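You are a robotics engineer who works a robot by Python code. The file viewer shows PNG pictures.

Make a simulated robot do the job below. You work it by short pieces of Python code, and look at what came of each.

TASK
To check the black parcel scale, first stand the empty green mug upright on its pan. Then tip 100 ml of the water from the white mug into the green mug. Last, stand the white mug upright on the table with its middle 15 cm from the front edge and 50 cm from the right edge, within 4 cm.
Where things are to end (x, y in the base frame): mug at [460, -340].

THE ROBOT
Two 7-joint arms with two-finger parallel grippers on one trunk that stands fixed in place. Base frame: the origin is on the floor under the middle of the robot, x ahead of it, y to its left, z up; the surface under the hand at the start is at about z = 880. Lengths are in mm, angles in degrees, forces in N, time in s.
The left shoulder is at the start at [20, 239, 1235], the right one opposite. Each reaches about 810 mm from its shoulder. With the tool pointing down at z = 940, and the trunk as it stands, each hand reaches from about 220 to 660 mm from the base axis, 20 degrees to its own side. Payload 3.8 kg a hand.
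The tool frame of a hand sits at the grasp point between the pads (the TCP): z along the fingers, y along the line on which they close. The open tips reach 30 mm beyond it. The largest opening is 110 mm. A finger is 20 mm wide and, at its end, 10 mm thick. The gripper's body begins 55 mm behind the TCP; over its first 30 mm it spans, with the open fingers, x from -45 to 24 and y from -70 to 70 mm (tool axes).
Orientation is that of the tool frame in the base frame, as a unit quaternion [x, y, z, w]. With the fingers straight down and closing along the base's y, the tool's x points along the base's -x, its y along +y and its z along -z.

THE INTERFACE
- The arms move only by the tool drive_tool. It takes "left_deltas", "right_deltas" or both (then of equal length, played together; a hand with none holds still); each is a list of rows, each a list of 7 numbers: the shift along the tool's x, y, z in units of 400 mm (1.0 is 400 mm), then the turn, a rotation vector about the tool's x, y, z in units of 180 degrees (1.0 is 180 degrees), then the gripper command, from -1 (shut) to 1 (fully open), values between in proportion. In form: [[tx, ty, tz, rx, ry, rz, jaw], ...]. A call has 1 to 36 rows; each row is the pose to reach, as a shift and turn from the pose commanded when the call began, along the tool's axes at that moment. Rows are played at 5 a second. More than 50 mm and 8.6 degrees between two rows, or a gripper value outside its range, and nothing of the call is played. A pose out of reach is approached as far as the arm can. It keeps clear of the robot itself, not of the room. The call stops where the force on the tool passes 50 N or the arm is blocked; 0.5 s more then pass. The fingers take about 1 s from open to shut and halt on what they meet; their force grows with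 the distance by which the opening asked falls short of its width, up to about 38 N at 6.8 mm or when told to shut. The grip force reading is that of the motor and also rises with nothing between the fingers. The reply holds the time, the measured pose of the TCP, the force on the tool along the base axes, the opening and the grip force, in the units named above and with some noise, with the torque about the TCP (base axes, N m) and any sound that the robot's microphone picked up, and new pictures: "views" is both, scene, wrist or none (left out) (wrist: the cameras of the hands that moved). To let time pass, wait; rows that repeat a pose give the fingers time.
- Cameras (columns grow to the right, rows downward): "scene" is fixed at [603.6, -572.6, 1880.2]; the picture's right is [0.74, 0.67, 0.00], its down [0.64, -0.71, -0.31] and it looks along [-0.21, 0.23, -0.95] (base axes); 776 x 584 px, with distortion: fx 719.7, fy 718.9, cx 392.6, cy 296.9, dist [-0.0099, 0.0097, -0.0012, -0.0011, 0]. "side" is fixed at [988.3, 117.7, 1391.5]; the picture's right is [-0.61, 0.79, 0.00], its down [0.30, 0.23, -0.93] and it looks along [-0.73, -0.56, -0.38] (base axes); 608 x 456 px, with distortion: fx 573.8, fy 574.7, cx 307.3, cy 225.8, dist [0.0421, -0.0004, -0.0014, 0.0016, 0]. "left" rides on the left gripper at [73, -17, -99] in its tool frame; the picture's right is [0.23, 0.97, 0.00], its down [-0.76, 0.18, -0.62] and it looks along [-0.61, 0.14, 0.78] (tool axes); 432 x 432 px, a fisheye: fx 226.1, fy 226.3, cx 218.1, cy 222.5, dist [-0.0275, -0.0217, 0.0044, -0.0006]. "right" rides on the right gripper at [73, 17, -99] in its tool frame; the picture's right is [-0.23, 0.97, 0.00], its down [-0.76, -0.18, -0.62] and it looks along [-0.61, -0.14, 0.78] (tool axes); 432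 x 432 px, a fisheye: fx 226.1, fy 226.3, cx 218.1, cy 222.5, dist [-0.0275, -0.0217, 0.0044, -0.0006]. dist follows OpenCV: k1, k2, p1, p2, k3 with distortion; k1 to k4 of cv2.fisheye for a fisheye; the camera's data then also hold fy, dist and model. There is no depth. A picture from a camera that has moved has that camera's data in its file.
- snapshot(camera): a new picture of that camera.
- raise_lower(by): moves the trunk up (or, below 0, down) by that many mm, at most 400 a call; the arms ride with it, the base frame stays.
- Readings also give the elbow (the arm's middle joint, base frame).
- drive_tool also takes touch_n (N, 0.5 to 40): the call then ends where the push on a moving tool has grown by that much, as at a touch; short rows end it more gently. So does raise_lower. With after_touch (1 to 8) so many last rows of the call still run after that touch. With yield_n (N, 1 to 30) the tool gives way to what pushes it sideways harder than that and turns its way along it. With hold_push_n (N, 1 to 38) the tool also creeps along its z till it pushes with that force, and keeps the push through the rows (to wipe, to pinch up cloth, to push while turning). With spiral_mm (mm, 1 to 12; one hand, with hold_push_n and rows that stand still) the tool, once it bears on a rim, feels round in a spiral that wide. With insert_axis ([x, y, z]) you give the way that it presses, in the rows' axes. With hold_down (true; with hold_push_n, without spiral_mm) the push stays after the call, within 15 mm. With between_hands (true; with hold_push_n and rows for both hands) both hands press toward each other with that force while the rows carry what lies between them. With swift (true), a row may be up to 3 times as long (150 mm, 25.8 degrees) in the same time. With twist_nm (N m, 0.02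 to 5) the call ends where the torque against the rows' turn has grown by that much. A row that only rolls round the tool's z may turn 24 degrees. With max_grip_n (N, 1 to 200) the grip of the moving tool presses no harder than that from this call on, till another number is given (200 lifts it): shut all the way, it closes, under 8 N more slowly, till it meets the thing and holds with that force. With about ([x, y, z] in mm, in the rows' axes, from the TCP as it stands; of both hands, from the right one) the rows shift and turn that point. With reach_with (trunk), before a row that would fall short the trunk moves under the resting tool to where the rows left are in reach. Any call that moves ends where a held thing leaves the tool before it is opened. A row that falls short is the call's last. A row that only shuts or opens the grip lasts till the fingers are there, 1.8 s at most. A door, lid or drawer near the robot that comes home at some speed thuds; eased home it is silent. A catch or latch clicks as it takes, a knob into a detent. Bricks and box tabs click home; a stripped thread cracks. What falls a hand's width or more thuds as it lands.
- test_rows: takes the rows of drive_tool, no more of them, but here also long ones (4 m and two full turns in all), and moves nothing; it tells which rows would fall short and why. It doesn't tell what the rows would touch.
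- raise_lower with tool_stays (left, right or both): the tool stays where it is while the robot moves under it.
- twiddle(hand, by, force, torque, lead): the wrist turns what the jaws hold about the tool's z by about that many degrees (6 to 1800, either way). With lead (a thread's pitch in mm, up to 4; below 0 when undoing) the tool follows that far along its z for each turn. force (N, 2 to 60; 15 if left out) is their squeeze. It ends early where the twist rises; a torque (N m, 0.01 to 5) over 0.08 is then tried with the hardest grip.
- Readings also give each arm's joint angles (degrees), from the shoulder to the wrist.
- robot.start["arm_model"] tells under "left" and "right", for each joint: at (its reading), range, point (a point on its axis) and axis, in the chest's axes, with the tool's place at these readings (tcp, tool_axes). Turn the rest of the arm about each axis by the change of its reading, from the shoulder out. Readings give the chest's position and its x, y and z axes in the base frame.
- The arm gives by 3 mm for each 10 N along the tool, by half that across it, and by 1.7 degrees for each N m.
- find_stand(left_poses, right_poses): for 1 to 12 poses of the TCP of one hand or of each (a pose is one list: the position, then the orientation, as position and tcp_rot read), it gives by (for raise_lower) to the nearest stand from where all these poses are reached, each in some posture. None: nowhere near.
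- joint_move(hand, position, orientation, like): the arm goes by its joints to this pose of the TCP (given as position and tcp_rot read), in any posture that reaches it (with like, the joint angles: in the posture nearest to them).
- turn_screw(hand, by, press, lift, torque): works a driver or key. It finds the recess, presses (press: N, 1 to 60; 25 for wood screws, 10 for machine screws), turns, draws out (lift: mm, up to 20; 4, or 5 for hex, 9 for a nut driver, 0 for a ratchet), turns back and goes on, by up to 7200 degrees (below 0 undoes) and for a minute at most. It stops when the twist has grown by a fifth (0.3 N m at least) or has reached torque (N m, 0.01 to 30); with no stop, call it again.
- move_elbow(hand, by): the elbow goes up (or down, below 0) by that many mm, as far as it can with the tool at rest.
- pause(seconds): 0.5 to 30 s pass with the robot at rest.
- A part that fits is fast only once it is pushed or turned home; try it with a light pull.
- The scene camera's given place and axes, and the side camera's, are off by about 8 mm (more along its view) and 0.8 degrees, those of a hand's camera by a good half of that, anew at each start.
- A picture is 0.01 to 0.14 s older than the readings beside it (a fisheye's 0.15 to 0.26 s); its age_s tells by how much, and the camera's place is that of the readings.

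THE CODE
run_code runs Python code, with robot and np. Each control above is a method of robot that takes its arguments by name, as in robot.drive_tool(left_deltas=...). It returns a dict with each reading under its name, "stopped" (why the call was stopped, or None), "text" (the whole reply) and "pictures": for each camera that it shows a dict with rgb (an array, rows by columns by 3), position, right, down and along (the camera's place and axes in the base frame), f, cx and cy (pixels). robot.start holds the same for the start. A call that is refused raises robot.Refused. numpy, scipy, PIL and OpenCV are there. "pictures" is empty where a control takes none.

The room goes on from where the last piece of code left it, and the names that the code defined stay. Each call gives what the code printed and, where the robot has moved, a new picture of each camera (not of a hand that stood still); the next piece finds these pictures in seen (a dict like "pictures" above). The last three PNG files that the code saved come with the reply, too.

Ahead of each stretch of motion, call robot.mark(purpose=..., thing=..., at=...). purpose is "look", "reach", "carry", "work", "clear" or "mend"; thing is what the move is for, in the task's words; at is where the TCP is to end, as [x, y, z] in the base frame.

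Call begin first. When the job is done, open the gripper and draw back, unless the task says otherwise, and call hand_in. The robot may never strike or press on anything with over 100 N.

Request:
begin()

```text
The code runs in /workdir/runs/start0.
t: 0.0
left_position: [416.5, -65.0, 1240.3]
left_tcp_rot: [0.0, 1.0, 0.0, 0.0]
left_contact_force: [-0.5, 0.5, 0.1]
left_torque: [-0.04, 0.01, 0.01]
left_grip_width: 109.9
left_grip_force: 0.1
left_joint angles: [106.0, -1.5, -75.0, 71.9, -78.6, 108.3, -102.6]
left_elbow: [324.8, 202.5, 1332.2]
right_position: [359.9, -385.5, 1300.8]
right_tcp_rot: [0.0, 1.0, 0.0, 0.001]
right_contact_force: [-0.4, 0.7, 0.0]
right_torque: [0.0, 0.0, 0.02]
right_grip_width: 109.9
right_grip_force: 0.0
right_joint angles: [140.0, 65.0, -106.8, 98.6, -64.4, 115.2, -143.8]
right_elbow: [129.0, -519.6, 1355.3]
trunk travel left (down, up): [-332.0, 238.0]
chest position: [0.7, 0.7, 1234.3]
chest axes: [[1.0, 0.0, 0.0], [0.0, 1.0, 0.0], [0.0, 0.0, 1.0]]
at 0 s; pictures: scene, right, left, side
```

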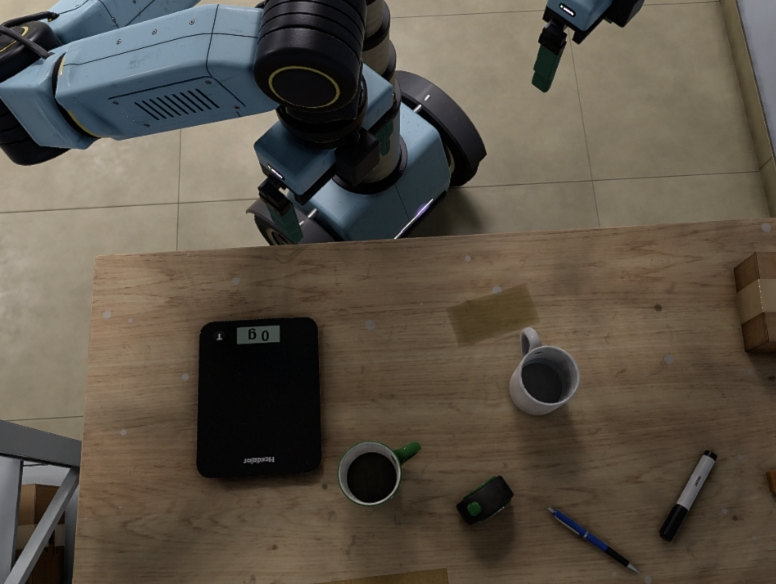

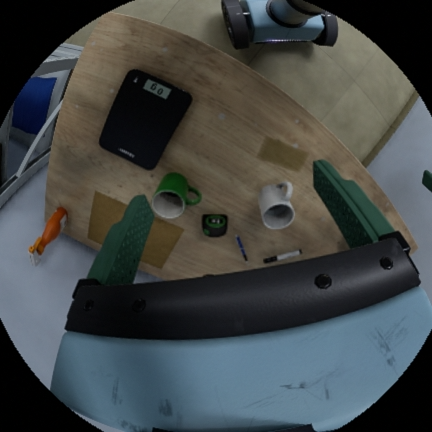

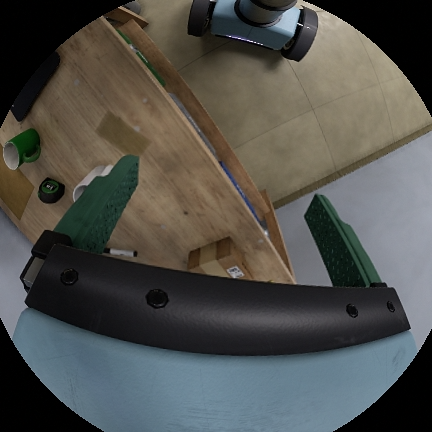

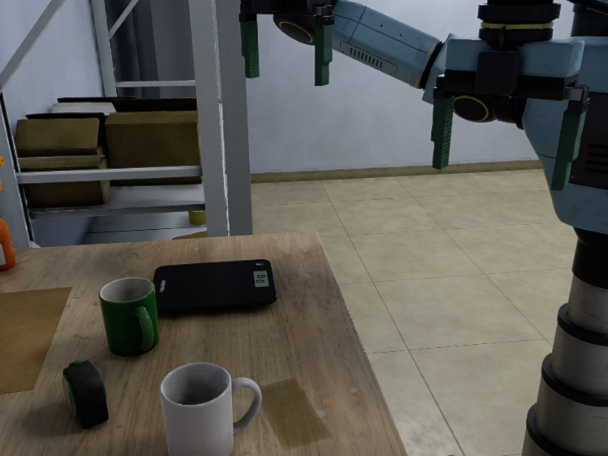

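```python
import cv2, json
from PIL import Image
from scipy.spatial.transform import Rotation as Rot
S=robot.start
print(S.keys())
for k,p in S['pictures'].items():
    print(k,{a:b for a,b in p.items() if a!='rgb'})
print(S['arm_model'])
def crop(p,box,scale,name):
    im=Image.fromarray(p['rgb']).crop(box)
    im=im.resize((int(im.width*scale),int(im.height*scale)),Image.BICUBIC)
    im.save(name)
P=S['pictures']
crop(P['scene'],(180,290,440,530),4,'a.png')
crop(P['scene'],(430,290,670,530),4,'b.png')
crop(P['side'],(40,230,340,456),3.5,'c.png')
```

```text
dict_keys(['stopped', 'text', 't', 'left_position', 'left_tcp_rot', 'left_contact_force', 'left_torque', 'left_grip_width', 'left_grip_force', 'left_joint angles', 'left_elbow', 'right_position', 'right_tcp_rot', 'right_contact_force', 'right_torque', 'right_grip_width', 'right_grip_force', 'right_joint angles', 'right_elbow', 'trunk travel left (down, up)', 'chest position', 'chest axes', 'pictures', 'arm_model'])
scene {'position': array([ 603.6, -572.6, 1880.2]), 'right': array([0.7411, 0.6714, 0.    ]), 'down': array([ 0.6392, -0.7055, -0.3063]), 'along': array([-0.2056,  0.227 , -0.9519]), 'f': 719.7, 'cx': 392.6, 'cy': 296.9, 'fy': 718.9, 'dist': array([-0.0099,  0.0097, -0.0012, -0.0011,  0.    ]), 'model': 'radial', 'age_s': 0.039}
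right {'position': array([ 286. , -367.4, 1400.5]), 'right': array([0.2252, 0.9744, 0.    ]), 'down': array([ 0.7619, -0.1761,  0.6233]), 'along': array([ 0.6073, -0.1403, -0.782 ]), 'f': 226.1, 'cx': 218.1, 'cy': 222.5, 'fy': 226.3, 'dist': array([-0.0275, -0.0217,  0.0044, -0.0006]), 'model': 'fisheye', 'age_s': 0.193}
left {'position': array([ 342.4,  -82.6, 1338.6]), 'right': array([-2.277e-01,  9.737e-01, -7.000e-04]), 'down': array([0.7615, 0.1784, 0.6231]), 'along': array([ 0.6069,  0.1414, -0.7821]), 'f': 226.1, 'cx': 218.1, 'cy': 222.5, 'fy': 226.3, 'dist': array([-0.0275, -0.0217,  0.0044, -0.0006]), 'model': 'fisheye', 'age_s': 0.17}
side {'position': array([ 988.3,  117.7, 1391.5]), 'right': array([-0.6093,  0.7929,  0.    ]), 'down': array([ 0.3002,  0.2307, -0.9256]), 'along': array([-0.7339, -0.564 , -0.3786]), 'f': 573.8, 'cx': 307.3, 'cy': 225.8, 'fy': 574.7, 'dist': array([ 0.0421, -0.0004, -0.0014,  0.0016,  0.    ]), 'model': 'radial', 'age_s': 0.024}
{'left': {'at': [106.0, -1.49, -75.05, 71.94, -78.62, 108.34, -102.61], 'range': [[-66.0, 170.0], [-23.0, 147.0], [-147.0, 147.0], [2.0, 144.0], [-164.0, 164.0], [-115.0, 115.0], [-172.0, 172.0]], 'point': [[20.0, 169.8, 0.0], [20.0, 238.8, 0.0], [112.9, 236.3, 26.7], [327.0, 201.9, 96.0], [374.6, 121.8, 131.5], [416.6, -65.7, 195.2], [416.6, -65.7, 140.2]], 'axis': [[0.0, -1.0, 0.0], [-0.2757, 0.0, 0.9612], [-0.9609, 0.0259, -0.2756], [0.26, -0.2579, -0.9305], [-0.2074, 0.9263, -0.3146], [0.9758, 0.2185, 0.0], [0.0, 0.0, 1.0]], 'slides': [False, False, False, False, False, False, False], 'tcp': [416.6, -65.7, 5.2], 'tool_axes': [[-1.0, -0.0002, 0.0], [-0.0002, 1.0, 0.0], [0.0, 0.0, -1.0]]}, 'right': {'at': [140.01, 65.03, -106.83, 98.56, -64.4, 115.16, -143.81], 'range': [[-66.0, 170.0], [-23.0, 147.0],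 [-147.0, 147.0], [2.0, 144.0], [-164.0, 164.0], [-115.0, 115.0], [-172.0, 172.0]], 'point': [[20.0, -169.8, 0.0], [20.0, -238.8, 0.0], [46.2, -326.5, 31.3], [130.5, -519.1, 118.4], [211.4, -493.0, 170.5], [359.3, -384.8, 256.5], [359.3, -384.8, 201.5]], 'axis': [[0.0, -1.0, 0.0], [0.7662, 0.0, -0.6426], [0.2713, -0.9065, 0.3234], [-0.5646, 0.1222, 0.8162], [0.7304, 0.5345, 0.4252], [-0.5905, 0.807, 0.0001], [0.0, 0.0001, -1.0]], 'slides': [False, False, False, False, False, False, False], 'tcp': [359.3, -384.8, 66.5], 'tool_axes': [[-1.0, 0.0, 0.0], [0.0, 1.0, 0.0001], [0.0, 0.0001, -1.0]]}}
at 0 s; pictures: a.png, b.png, c.png
```

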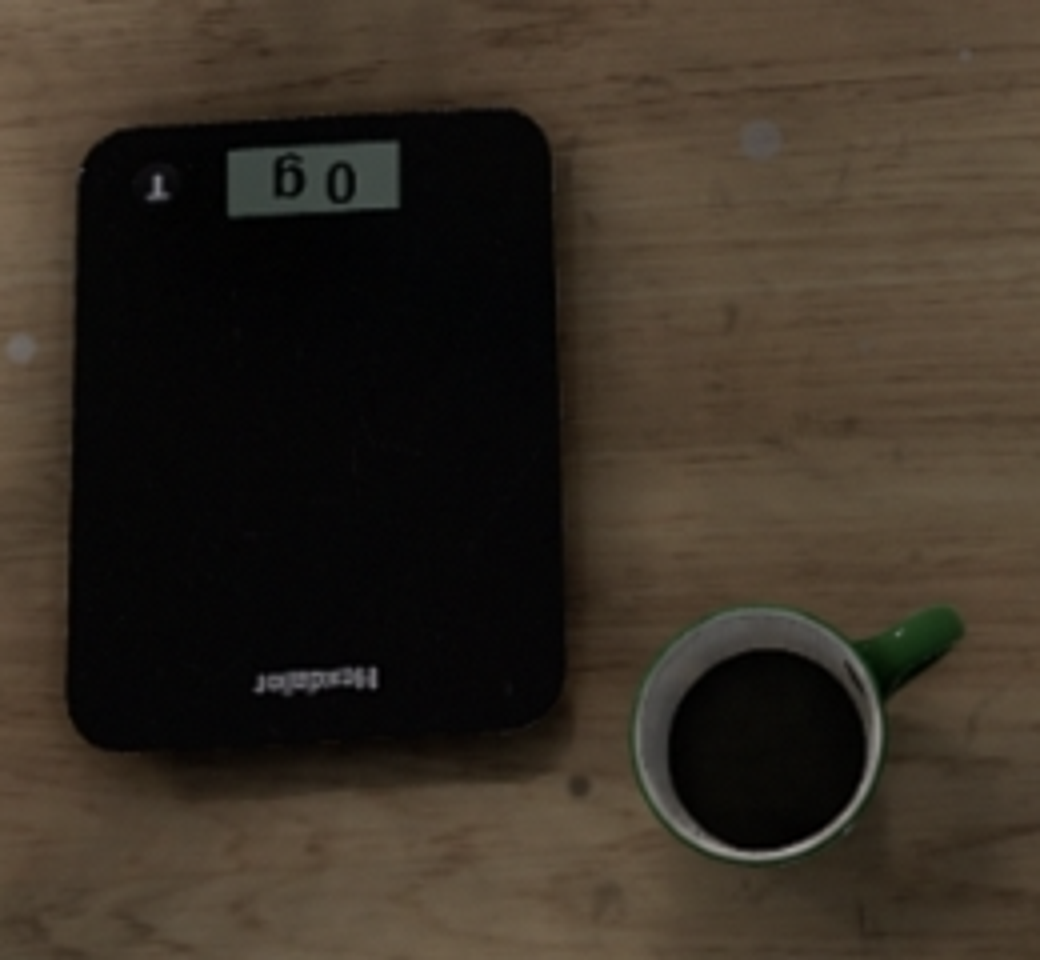

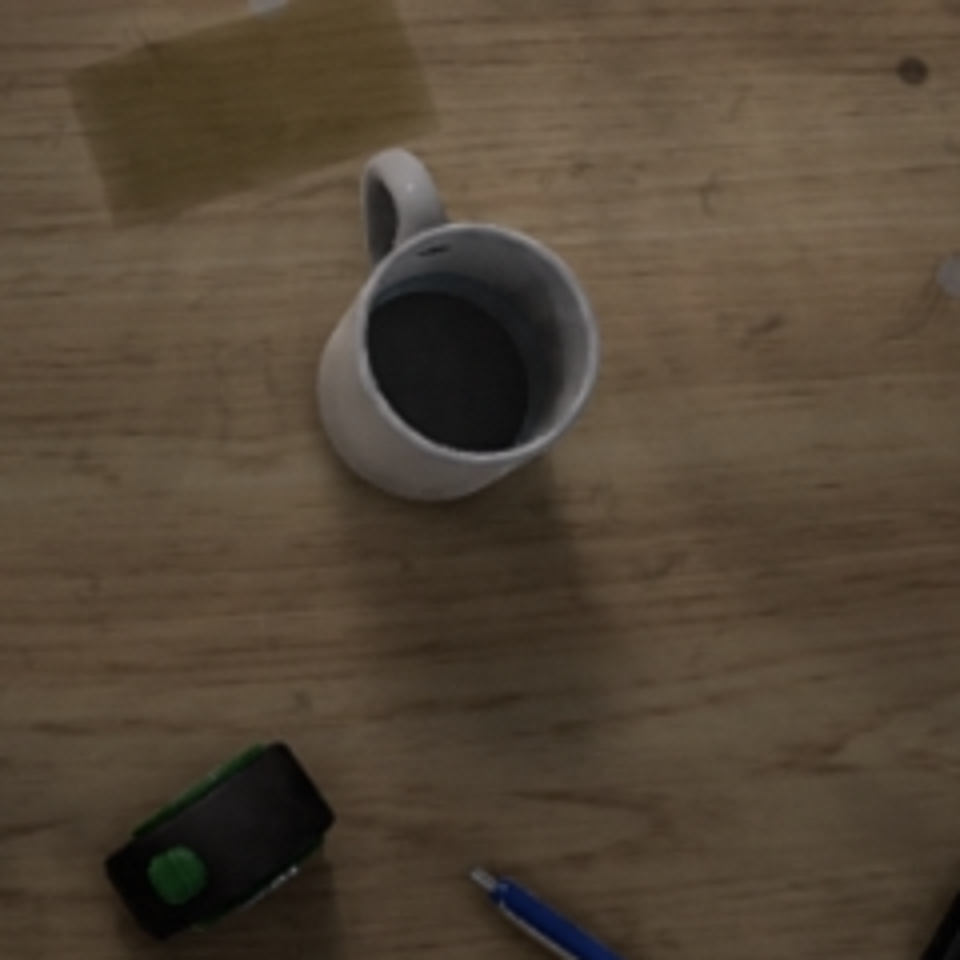

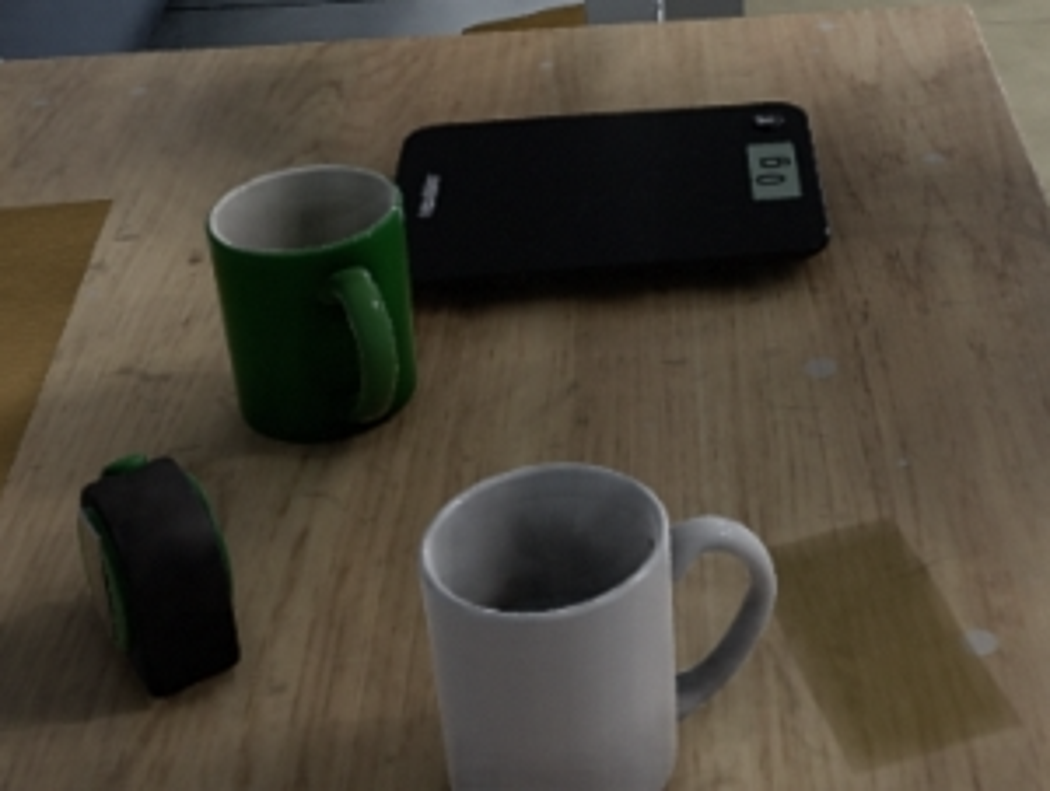

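```python
def Kmat(p): return np.array([[p['f'],0,p['cx']],[0,p['fy'],p['cy']],[0,0,1.]])
def camR(p): return np.stack([p['right'],p['down'],p['along']],1)
def ray(p,uv):
    uv=np.array(uv,float).reshape(-1,1,2)
    if p['model']=='fisheye': n=cv2.fisheye.undistortPoints(uv,Kmat(p),np.array(p['dist'],float))
    else: n=cv2.undistortPoints(uv,Kmat(p),np.array(p['dist'],float))
    n=n.reshape(-1,2); d=np.c_[n,np.ones(len(n))]@camR(p).T
    return d/np.linalg.norm(d,axis=1,keepdims=True)
def onz(p,uv,z):
    d=ray(p,uv); o=np.array(p['position'])
    return (o+d*((z-o[2])/d[:,2:3])).squeeze()
def proj(p,X):
    X=np.array(X,float).reshape(-1,3); c=(X-p['position'])@camR(p)
    if p['model']=='fisheye':
        r=np.hypot(c[:,0],c[:,1]); th=np.arctan2(r,c[:,2]); k=p['dist']
        td=th*(1+k[0]*th**2+k[1]*th**4+k[2]*th**6+k[3]*th**8)
        return np.c_[p['cx']+p['f']*td*c[:,0]/r,p['cy']+p['fy']*td*c[:,1]/r]
    uv,_=cv2.projectPoints(c.reshape(-1,1,3),np.zeros(3),np.zeros(3),Kmat(p),np.array(p['dist'],float))
    return uv.reshape(-1,2)
def tri(obs):
    A=np.zeros((3,3));b=np.zeros(3);L=[]
    for p,uv in obs:
        d=ray(p,uv)[0];M=np.eye(3)-np.outer(d,d);A+=M;b+=M@p['position'];L.append((M,p['position']))
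    x=np.linalg.solve(A,b)
    return x,[round(float(np.linalg.norm(M@(x-o))),1) for M,o in L]
np.set_printoptions(precision=2,suppress=True)
sc,sd,rt,lf=P['scene'],P['side'],P['right'],P['left']
def c_(x,y): return (40+x/3.5-.5,230+y/3.5-.5)
def a_(x,y): return (180+x/4-.5,290+y/4-.5)
def b_(x,y): return (430+x/4-.5,290+y/4-.5)
print('corner',tri([(sc,(96,256)),(sd,c_(970,7))]))
print('spot',tri([(sc,a_(760,140)),(sd,c_(820,369))]))
print('spot2',tri([(sc,(496.5,289)),(sd,c_(982,642))]))
print('spot3',tri([(sc,(106.5,314.5)),(sd,c_(826,25))]))
print('display',tri([(sc,a_(314,179)),(sd,c_(774,171))]))
print('T',tri([(sc,a_(157,187)),(sd,c_(767,120))]))
print('logo',tri([(sc,a_(316,682)),(sd,c_(430,196))]))
print('green',tri([(sc,a_(760,735)),(sd,c_(305,209))]))
print('white',tri([(sc,b_(478,343)),(sd,c_(545,540))]))
print('tape corner',tri([(sc,b_(70,72)),(sd,c_(892,518))]),tri([(sc,b_(437,128)),(sd,c_(855,770))]))
print(onz(sc,[(96,256),(775,218),(73,583)],880))
crop(rt,(80,50,320,260),4.5,'a.png')
crop(lf,(0,90,170,270),5,'b.png')
```

```text
corner (array([  30.64, -585.99,  893.97]), [5.1, 5.1])
spot (array([ 398.82, -393.81,  888.83]), [7.3, 7.3])
spot2 (array([ 498.39, -230.05,  886.93]), [6.9, 6.9])
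spot3 (array([ 112.86, -635.19,  896.98]), [6.5, 6.5])
display (array([ 297.72, -511.93,  910.07]), [6.9, 6.9])
T (array([ 260.43, -550.55,  913.45]), [6.7, 6.7])
logo (array([ 421.75, -632.45,  908.65]), [8.1, 8.1])
green (array([ 547.46, -548.67,  982.98]), [8.2, 8.2])
white (array([ 633.42, -306.43,  979.22]), [7.9, 7.9])
tape corner (array([ 463.91, -300.26,  889.25]), [6.9, 6.9]) (array([ 575.18, -226.89,  886.18]), [7.2, 7.2])
[[  17.9  -582.94  880.  ]
 [ 733.71  148.92  880.  ]
 [ 342.96 -901.54  880.  ]]
at 0 s; pictures: a.png, b.png
```

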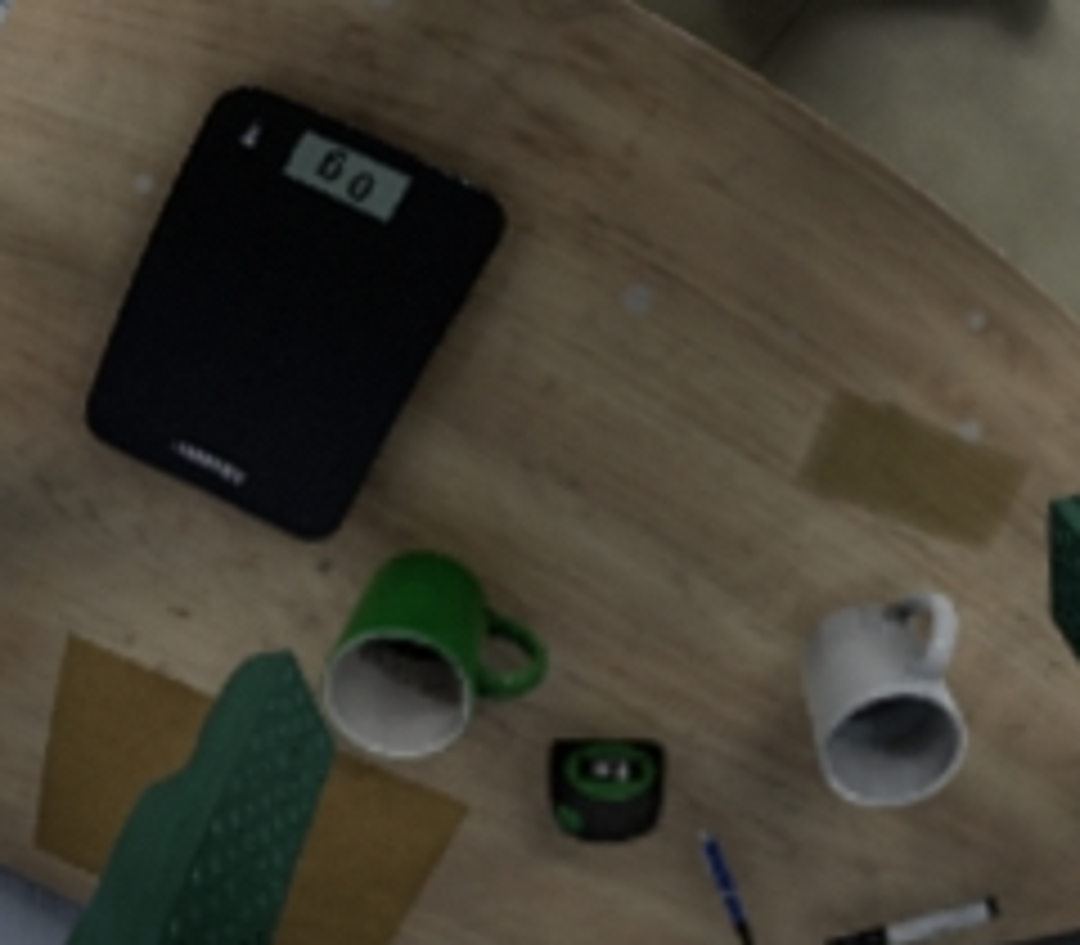

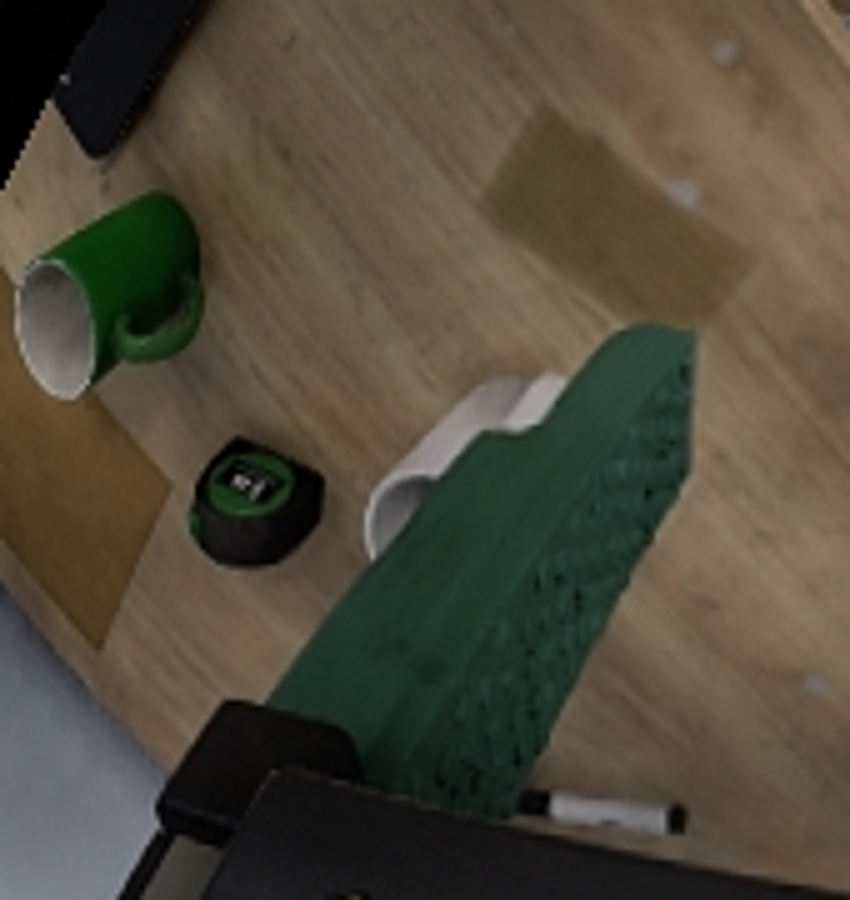

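```python
def snap(cam,n=1):
    ps=[robot.snapshot(camera=cam)['pictures'][cam] for i in range(n)]
    p=dict(ps[-1]); p['rgb']=np.mean([q['rgb'].astype(float) for q in ps],0).round().astype(np.uint8)
    return p
P0={k:snap(k,4) for k in ['scene','side','right','left']}
def cropg(p,box,scale,name,g=0.6):
    im=Image.fromarray((255*(p['rgb']/255.)**g).astype(np.uint8)).crop(box)
    im=im.resize((int(im.width*scale),int(im.height*scale)),Image.BICUBIC)
    if name: im.save(name)
    return im
def cat(ims,name):
    W=sum(i.width for i in ims);H=max(i.height for i in ims);o=Image.new('RGB',(W,H));x=0
    for i in ims:o.paste(i,(x,0));x+=i.width
    o.save(name)
cat([cropg(P0['scene'],(240,110,410,260),5,None),cropg(P0['scene'],(510,0,600,110),5,None)],'a.png')
cropg(P0['side'],(220,0,360,100),7,'b.png')
cropg(P0['side'],(410,60,608,210),5,'c.png')
```

```text
at 0 s; pictures: a.png, b.png, c.png
```

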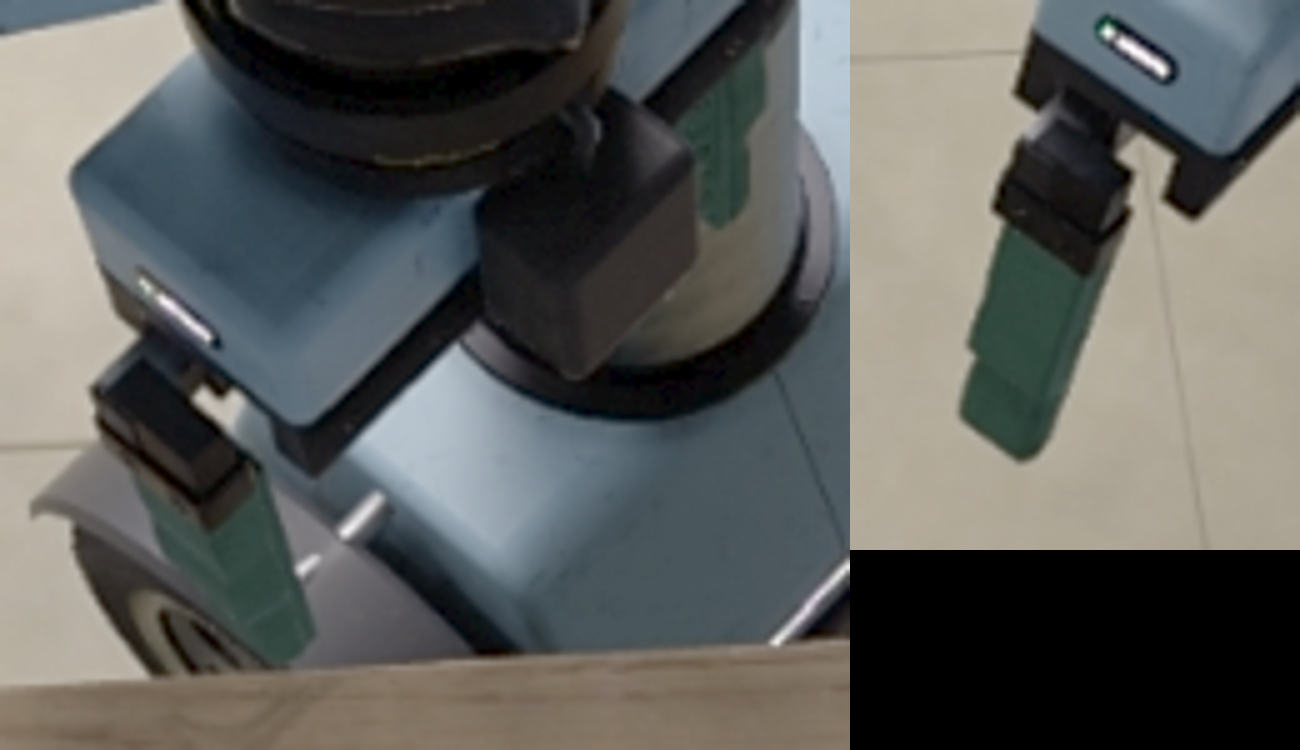

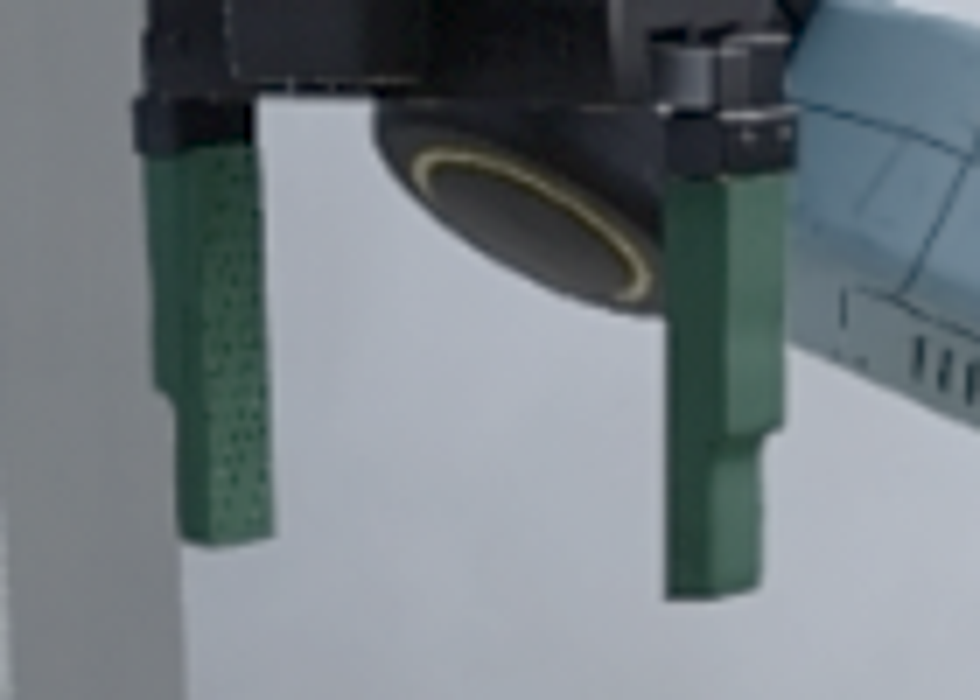

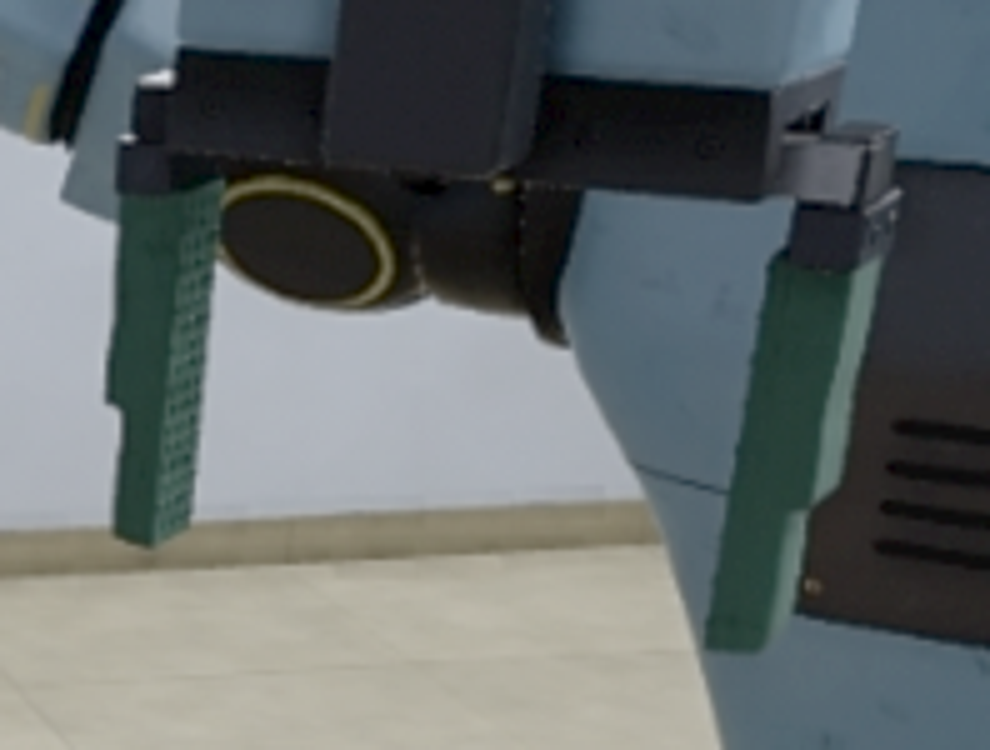

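```python
from scipy.optimize import least_squares
def r_(x,y): return (80+x/4.5-.5,50+y/4.5-.5)
def l_(x,y): return (0+x/5-.5,90+y/5-.5)
Rp=np.array([359.9,-385.3,1300.8]);Lp=np.array([416.6,-65.2,1240.2])
def cc(box,s,x,y): return (box[0]+x/s-.5,box[1]+y/s-.5)
anch=[('side',Rp+[10,-55,-30],cc((220,0),7,213,548)),
('side',Rp+[-10,-55,-30],cc((220,0),7,275,535)),
('side',Rp+[10,55,-30],cc((220,0),7,665,600)),
('side',Rp+[10,65,-30],cc((220,0),7,712,602)),
('side',Lp+[10,-55,-30],cc((410,60),5,153,549)),
('side',Lp+[10,-65,-30],cc((410,60),5,113,539)),
('side',Lp+[10,55,-30],cc((410,60),5,705,648)),
('side',Lp+[10,65,-30],cc((410,60),5,763,655)),
('scene',Lp+[10,-65,-30],cc((510,0),5,1022-850,466)),
('scene',Lp+[-10,-65,-30],cc((510,0),5,957-850,415)),
('scene',Rp+[10,-65,-30],cc((240,110),5,287,668)),
('scene',Rp+[10,-55,-30],cc((240,110),5,316,637)),
('scene',Rp+[10,55,-30],cc((240,110),5,720,232)),
]
for c,X,uv in anch: print(c,proj(P0[c],X)[0],np.array(uv))
pts={
'corner':(1,{'scene':(96,256),'side':c_(970,7)}),
'spot':(1,{'scene':a_(760,140),'side':c_(820,369),'right':r_(637,298)}),
'spot2':(1,{'scene':b_(268,0),'side':c_(982,642),'right':r_(968,431),'left':l_(684,192)}),
'spot3':(1,{'scene':(106.5,314.5),'side':c_(826,25)}),
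'spot4':(1,{'scene':a_(20,348),'side':c_(547,65),'right':r_(143,183)}),
'spot5':(1,{'scene':(467.5,258),'right':r_(976,320),'left':l_(724,53)}),
'dark':(1,{'scene':a_(579,785),'right':r_(324,566)}),
't1':(1,{'scene':b_(68,72),'side':c_(892,518),'right':r_(838,387),'left':l_(540,100)}),
't2':(1,{'scene':b_(439,128),'side':c_(855,770),'right':r_(985,549)}),
't3':(1,{'scene':b_(117,229),'right':r_(796,478),'left':l_(476,207)}),
'mat':(1,{'scene':(447,569),'right':r_(468,806),'left':l_(172,489)}),
'disp':(0,{'scene':a_(314,179),'side':c_(774,171),'right':r_(347,176)}),
'T':(0,{'scene':a_(157,187),'side':c_(767,120),'right':r_(251,135)}),
'logo':(0,{'scene':a_(316,682),'side':c_(430,196),'right':r_(210,462)}),
'green':(0,{'scene':a_(760,735),'side':c_(305,209),'right':r_(398,692),'left':l_(55,331)}),
'white':(0,{'scene':b_(478,343),'side':c_(545,540),'right':r_(893,747)}),
}
cams=['scene','side','right','left']
def adj(p,v):
    q=dict(p);R0=camR(p);R=R0@Rot.from_rotvec(v[3:]).as_matrix()
    q['position']=np.array(p['position'])+R0@v[:3];q['right'],q['down'],q['along']=R.T;return q
names=list(pts)
x0=np.r_[np.zeros(24),880,np.concatenate([tri([(P0[c],uv) for c,uv in pts[n][1].items()])[0] for n in names])]
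def res(x):
    C={c:adj(P0[c],x[6*i:6*i+6]) for i,c in enumerate(cams)};r=[]
    for i,c in enumerate(cams):
        s=1 if i<2 else .55
        r+=list(x[6*i:6*i+3]/(s*np.array([5,5,8])))+list(x[6*i+3:6*i+6]/(s*np.radians(.5)))
    r.append((x[24]-880)/4)
    for c,X,uv in anch: r+=list((proj(C[c],X)[0]-uv)/1.2)
    for j,n in enumerate(names):
        X=x[25+3*j:28+3*j]
        if pts[n][0]: r.append((X[2]-x[24])/.3)
        for c,uv in pts[n][1].items(): r+=list((proj(C[c],X)[0]-uv)/.6)
    return np.array(r)
so=least_squares(res,x0,loss='soft_l1',x_scale='jac');x=so.x
print(so.cost,len(so.fun),np.abs(so.fun).max(),'table',x[24])
CV={c:x[6*i:6*i+6] for i,c in enumerate(cams)}
for c in cams: print(c,CV[c][:3],np.degrees(CV[c][3:]))
PT={n:x[25+3*j:28+3*j] for j,n in enumerate(names)}
for n in names: print(n,PT[n])
C0={c:adj(P0[c],CV[c]) for c in cams}
```

```text
side [260.95  82.24] [249.93  77.79]
side [270.23  80.6 ] [258.79  75.93]
side [323.86  89.89] [314.5   85.21]
side [330.1   90.64] [321.21  85.5 ]
side [451.25 173.49] [440.1 169.3]
side [442.54 171.85] [432.1 167.3]
side [559.77 193.83] [550.5 189.1]
side [570.97 195.92] [562.1 190.5]
scene [546.46  92.76] [543.9  92.7]
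scene [531.97  82.03] [530.9  82.5]
scene [292.61 243.15] [296.9 243.1]
scene [300.3  235.63] [302.7 236.9]
scene [381.49 156.19] [383.5 155.9]
100.35771140614139 158 59.370935027915834 table 879.8345092122279
scene [-2.54  1.7  -9.26] [0.05 0.02 0.48]
side [4.97 2.28 7.35] [-0.18  0.64  0.02]
right [-3.68  0.21  3.  ] [-0.02 -0.06 -0.19]
left [-2.73 -0.03 13.07] [-0.07 -0.04  0.23]
corner [  10.83 -583.69  879.79]
spot [ 389.93 -389.85  879.77]
spot2 [ 493.45 -225.39  879.79]
spot3 [  92.23 -634.84  879.87]
spot4 [ 244.91 -622.55  879.9 ]
spot5 [ 429.79 -215.47  879.83]
dark [ 496.9  -599.63  879.84]
t1 [ 456.6  -296.21  879.88]
t2 [ 571.08 -222.26  879.85]
t3 [ 507.67 -328.33  879.79]
mat [ 690.57 -569.87  879.86]
disp [ 284.72 -509.45  897.47]
T [ 245.76 -548.79  899.93]
logo [ 409.13 -633.68  895.8 ]
green [ 538.18 -548.97  972.39]
white [ 628.73 -303.34  972.31]
at 0 s; pictures: none, as the robot has not moved
```

```python
for n in names:
    print(n,{c:(proj(C0[c],PT[n])[0]-uv).round(1).tolist() for c,uv in pts[n][1].items()})
for c,X,uv in anch: print(c,proj(C0[c],X)[0]-np.array(uv))
```

```text
corner {'scene': [0.1, -0.3], 'side': [-0.6, -0.3]}
spot {'scene': [0.3, 0.1], 'side': [0.2, -0.7], 'right': [-0.1, 0.1]}
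spot2 {'scene': [-0.1, -0.1], 'side': [-0.1, -0.1], 'right': [0.4, -0.3], 'left': [-0.2, 0.5]}
spot3 {'scene': [-0.1, 0.1], 'side': [0.2, 0.4]}
spot4 {'scene': [-0.2, 0.3], 'side': [35.6, 14.7], 'right': [-0.1, 0.2]}
spot5 {'scene': [0.2, -0.1], 'right': [-0.0, -0.2], 'left': [-0.2, -0.0]}
dark {'scene': [-0.1, 0.1], 'right': [0.3, -0.1]}
t1 {'scene': [-0.1, 0.2], 'side': [0.1, 0.1], 'right': [-0.1, -0.4], 'left': [0.3, 0.3]}
t2 {'scene': [-0.2, -0.1], 'side': [0.1, 0.1], 'right': [-0.4, 0.6]}
t3 {'scene': [0.2, -0.6], 'right': [-0.6, 0.6], 'left': [-0.3, -0.1]}
mat {'scene': [-0.2, 0.2], 'right': [0.9, 0.0], 'left': [0.2, -0.2]}
disp {'scene': [0.1, 0.1], 'side': [0.0, -0.0], 'right': [-0.2, -0.2]}
T {'scene': [0.0, -0.0], 'side': [-0.1, 0.0], 'right': [-0.0, -0.0]}
logo {'scene': [0.0, 0.0], 'side': [-0.2, -0.2], 'right': [0.2, -0.5]}
green {'scene': [-0.0, -0.2], 'side': [-0.3, 0.0], 'right': [-0.1, 0.3], 'left': [0.2, -0.4]}
white {'scene': [0.1, 0.0], 'side': [0.0, -0.0], 'right': [-0.1, -0.1]}
side [ 0.43 -0.56]
side [ 1.04 -0.28]
side [-0.82 -0.31]
side [-1.26  0.16]
side [ 1.32 -0.27]
side [0.58 0.08]
side [-0.4   0.21]
side [-0.8   0.88]
scene [1.   0.25]
scene [-0.4  -0.03]
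scene [-0.91  0.35]
scene [ 0.8  -0.93]
scene [-0.71  1.07]
at 0 s; pictures: none, as the robot has not moved
```

```python
del pts['spot4'][1]['side']
so=least_squares(res,x,loss='soft_l1',x_scale='jac');x=so.x
CV={c:x[6*i:6*i+6] for i,c in enumerate(cams)}
PT={n:x[25+3*j:28+3*j] for j,n in enumerate(names)}
C0={c:adj(P0[c],CV[c]) for c in cams}
print(x[24],PT['green'],PT['white'],PT['disp'],PT['logo'],PT['T'])
s0=C0['scene']
print('g rim',onz(s0,[a_(631,738),a_(888,735),a_(760,604),a_(760,866)],972.4)-PT['green'])
print('w rim',onz(s0,[b_(357,335),b_(600,348),b_(472,222),b_(482,463)],972.4)-PT['white'])
print('g handle',onz(s0,[a_(958,615),a_(872,673)],945)-PT['green'])
print('w handle',onz(s0,[b_(395,148)],940)-PT['white'],onz(s0,[b_(423,225)],960)-PT['white'])
print('scale',onz(s0,[a_(79,128),a_(551,105),a_(568,729),a_(66,752)],897))
print('disp',onz(s0,[a_(227,151),a_(400,141),a_(401,207),a_(228,217)],897))
print('tape measure',onz(s0,[b_(106,866),b_(280,740),b_(335,820),b_(162,940)],925))
def circ(c,r,n=72,R=np.eye(3)):
    t=np.linspace(0,2*np.pi,n,endpoint=False);return np.array(c)+np.c_[r*np.cos(t),r*np.sin(t),0*t]@R.T
from PIL import ImageDraw
def over(p,box,s,sets,name=None,g=.6):
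    im=cropg(p,box,s,None,g);d=ImageDraw.Draw(im)
    for X in sets:
        for u,v in proj(p,X):
            u=(u+.5-box[0])*s;v=(v+.5-box[1])*s;d.ellipse([u-1,v-1,u+1,v+1],fill=(255,0,0))
    if name: im.save(name)
    return im
G=PT['green'].copy();W=PT['white'].copy()
sets=[circ(G,40),circ([*G[:2],880],40),circ(W,40),circ([*W[:2],880],40)]
over(C0['side'],(80,260,280,456),5,sets,'a.png')
cat([over(s0,(325,425,435,525),6,sets),over(s0,(495,315,595,425),6,sets)],'b.png')
over(C0['right'],(140,160,310,240),7,sets,'c.png')
```

```text
880.077625940546 [ 538.16 -548.93  972.86] [ 628.58 -303.41  972.52] [ 285.   -509.47  898.16] [ 409.31 -633.56  896.56] [ 246.1  -548.77  900.69]
g rim [[-29.04 -27.43  -0.46]
 [ 29.85  26.23  -0.46]
 [-26.85  29.59  -0.46]
 [ 26.56 -29.13  -0.46]]
w rim [[-30.92 -23.95  -0.12]
 [ 30.49  24.9   -0.12]
 [-26.31  30.51  -0.12]
 [ 24.94 -29.92  -0.12]]
g handle [[ 20.54  71.28 -27.86]
 [ 12.01  39.01 -27.86]]
w handle [-62.14  44.36 -32.52] [-37.87  23.02 -12.52]
scale [[ 208.2  -552.05  897.  ]
 [ 328.46 -433.38  897.  ]
 [ 483.45 -588.19  897.  ]
 [ 363.09 -705.67  897.  ]]
disp [[ 253.89 -522.77  897.  ]
 [ 297.41 -479.02  897.  ]
 [ 314.74 -496.17  897.  ]
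 [ 271.51 -539.6   897.  ]]
tape measure [[ 645.86 -504.07  925.  ]
 [ 662.69 -436.14  925.  ]
 [ 691.97 -443.92  925.  ]
 [ 673.97 -509.59  925.  ]]
at 0 s; pictures: a.png, b.png, c.png
```

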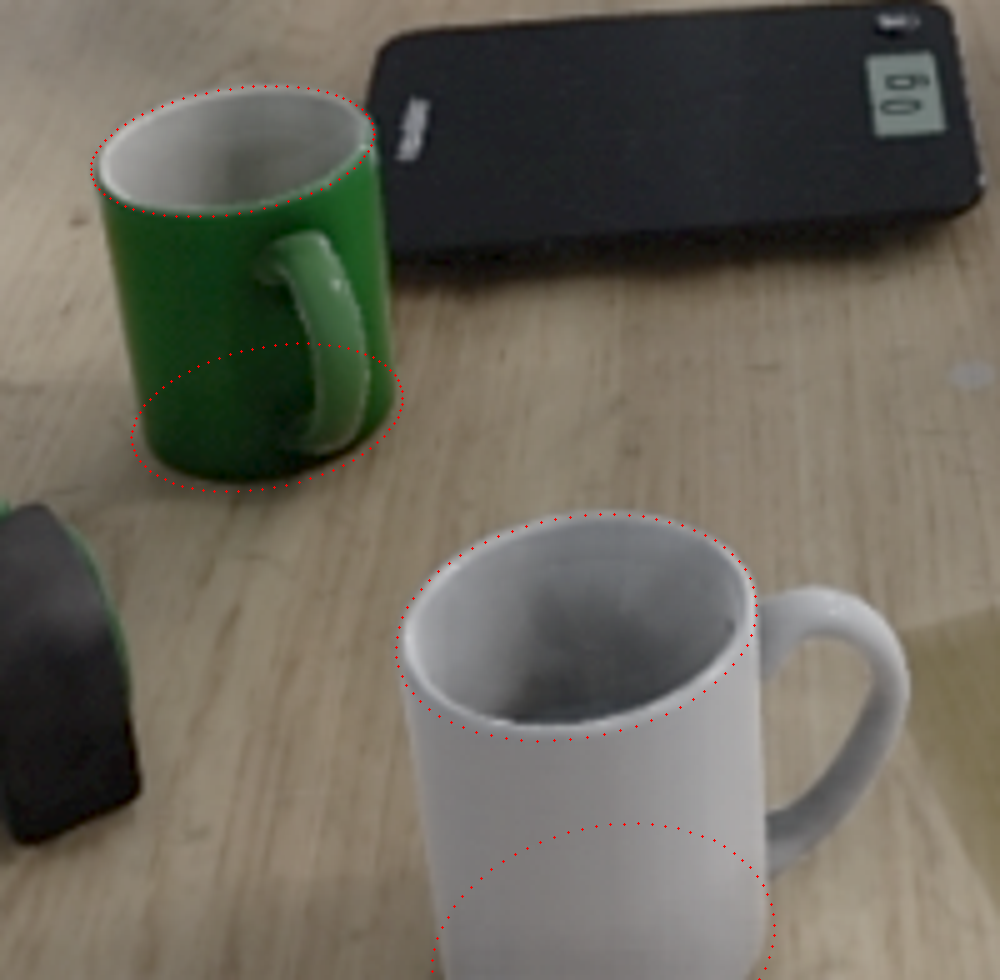

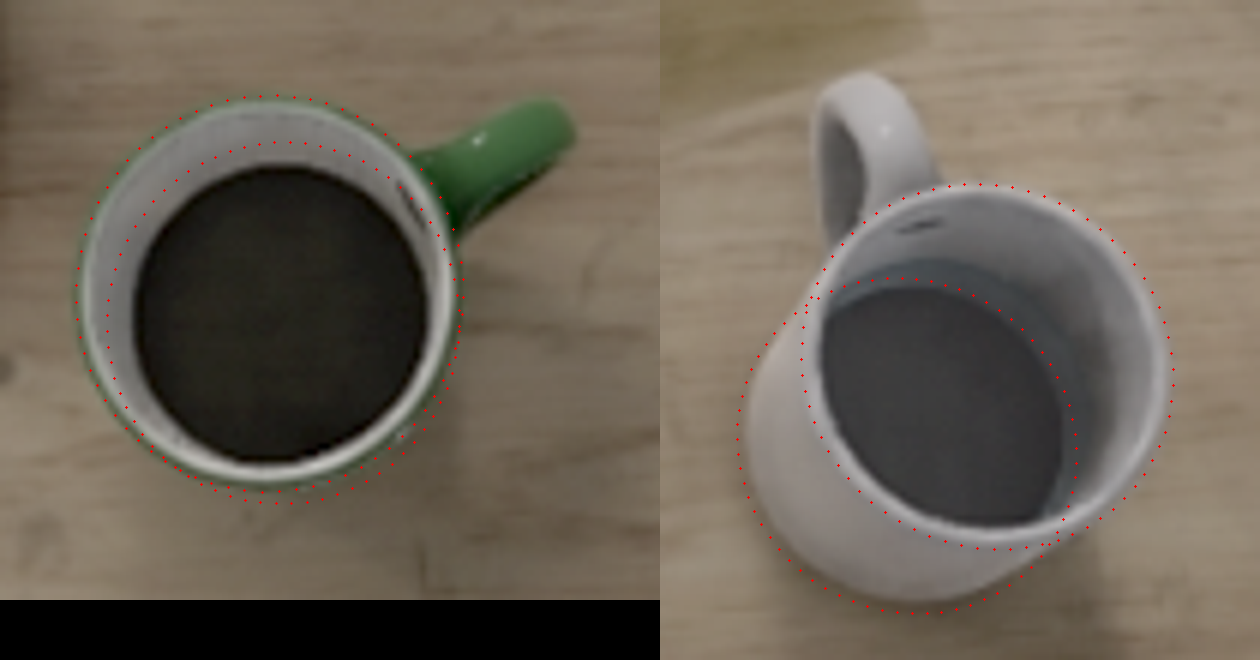

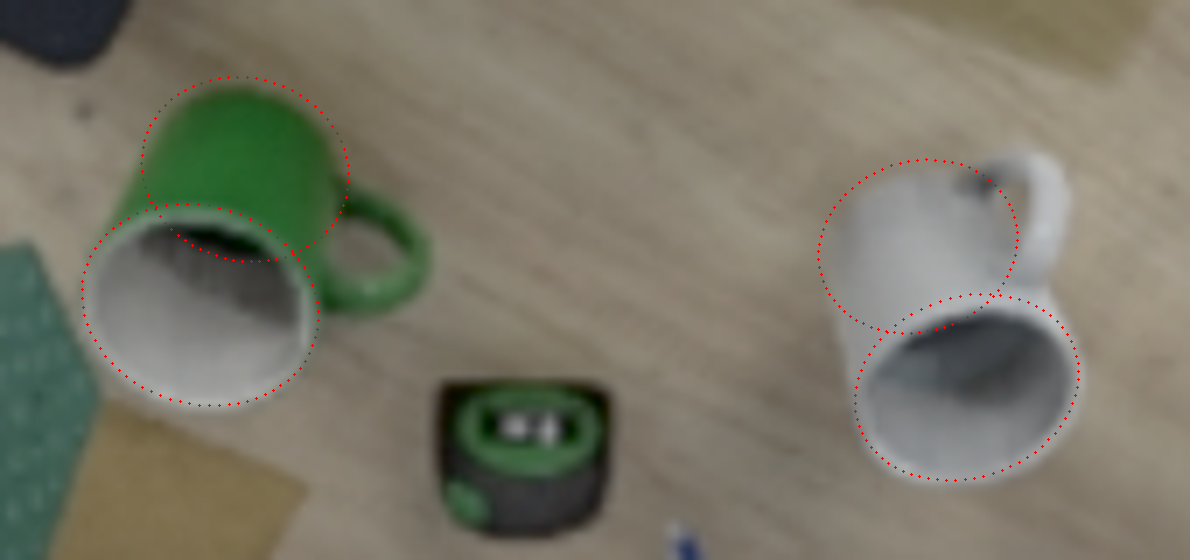

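```python
hd=np.radians(147);hv=np.array([np.cos(hd),np.sin(hd),0]);hn=np.array([-hv[1],hv[0],0])
def onplane(p,uv,o,n):
    d=ray(p,uv);c=p['position'];return c+d*(((o-c)@n)/(d@n))[:,None]
H=onplane(C0['side'],[cc((80,260),5,*q) for q in [(765,602),(815,590),(860,600),(895,640),(907,690),(890,760),(850,825),(775,870)]],W,hn)
print(np.c_[(H-W)@hv,H[:,2]-880])
ims=[over(s0,(505,335,590,420),7,[circ([*W[:2],z],35.3,48) for z in zs],g=.5) for zs in ([],[886,920,972])]
cat(ims,'a.png')
cropg(s0,(0,380,140,584),5,'b.png')
AM=S['arm_model']['right']
q_at=np.array(AM['at']);qr=np.array(AM['range']);Jp=np.array(AM['point']);Ja=np.array(AM['axis']);Ja/=np.linalg.norm(Ja,axis=1,keepdims=True)
def rod(a,t):
    K=np.array([[0,-a[2],a[1]],[a[2],0,-a[0]],[-a[1],a[0],0]]);return np.eye(3)+np.sin(t)*K+(1-np.cos(t))*K@K
chest=np.array(S['chest position'])
def fk(q):
    R=np.eye(3);t=np.zeros(3);ps=[];ax=[]
    for i in range(7):
        ps.append(R@Jp[i]+t);ax.append(R@Ja[i])
        Ri=rod(Ja[i],np.radians(q[i]-q_at[i]));t=R@(Jp[i]-Ri@Jp[i])+t;R=R@Ri
    return R@np.array(AM['tcp'])+t+chest,R@np.array(AM['tool_axes']).T,np.array(ps)+chest,np.array(ax)
print(fk(q_at)[:3])
print(fk(np.array([0,0,0,2,0,0,0.]))[:3])
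for uv in [(205,0),(232,0),(210,234),(250,232),(103,100)]:
    d=ray(C0['side'],uv)[0];print(uv,[ (C0['side']['position']+d*t).round() for t in (1300,1500,1700)])
for uv in [(78,448),(0,430),(75,470),(10,460),(70,575)]:
    print(uv,[onz(s0,uv,z).round() for z in (0,600,900,1200)])
```

```text
[[42.67 86.64]
 [54.57 86.93]
 [65.19 81.36]
 [73.31 67.76]
 [75.84 52.51]
 [71.03 33.11]
 [60.5  16.63]
 [41.58  8.75]]
(array([ 360. , -384.1, 1300.8]), array([[-1.,  0.,  0.],
       [ 0.,  1.,  0.],
       [ 0.,  0., -1.]]), array([[  20.7, -169.1, 1234.3],
       [  20.7, -238.1, 1234.3],
       [  46.9, -325.8, 1265.6],
       [ 131.2, -518.4, 1352.7],
       [ 212.1, -492.3, 1404.8],
       [ 360. , -384.1, 1490.8],
       [ 360. , -384.1, 1435.8]]))
(array([  37.83, -238.07,  423.57]), array([[-1.  ,  0.  ,  0.03],
       [ 0.  ,  1.  ,  0.  ],
       [-0.03,  0.  , -1.  ]]), array([[  20.7 , -169.1 , 1234.3 ],
       [  20.7 , -238.1 , 1234.3 ],
       [  20.75, -238.12, 1137.57],
       [  50.33, -238.07,  911.93],
       [  24.04, -238.11,  815.76],
       [  31.19, -238.08,  613.45],
       [  33.11, -238.07,  558.49]]))
(205, 0) [array([  83., -822., 1361.]), array([ -55., -967., 1357.]), array([ -193., -1111.,  1353.])]
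(232, 0) [array([  44., -783., 1361.]), array([-100., -922., 1357.]), array([ -244., -1060.,  1354.])]
(210, 234) [array([ 169., -762.,  881.]), array([  44., -898.,  803.]), array([  -81., -1034.,   725.])]
(250, 232) [array([ 106., -700.,  880.]), array([ -29., -826.,  803.]), array([-163., -952.,  725.])]
(103, 100) [array([ 269., -948., 1169.]), array([  160., -1112.,  1136.]), array([   50., -1276.,  1102.])]
(78, 448) [array([-137., -974.,    0.]), array([  98., -848.,  600.]), array([ 216., -785.,  900.]), array([ 334., -722., 1200.])]
(0, 430) [array([ -324., -1079.,     0.]), array([ -29., -920.,  600.]), array([ 118., -840.,  900.]), array([ 266., -760., 1200.])]
(75, 470) [array([ -100., -1016.,     0.]), array([ 124., -876.,  600.]), array([ 236., -807.,  900.]), array([ 348., -737., 1200.])]
(10, 460) [array([ -245., -1111.,    -0.]), array([  25., -941.,  600.]), array([ 160., -856.,  900.]), array([ 295., -772., 1200.])]
(70, 575) [array([   84., -1190.,     0.]), array([ 249., -995.,  600.]), array([ 332., -898.,  900.]), array([ 415., -801., 1200.])]
at 0 s; pictures: a.png, b.png
```

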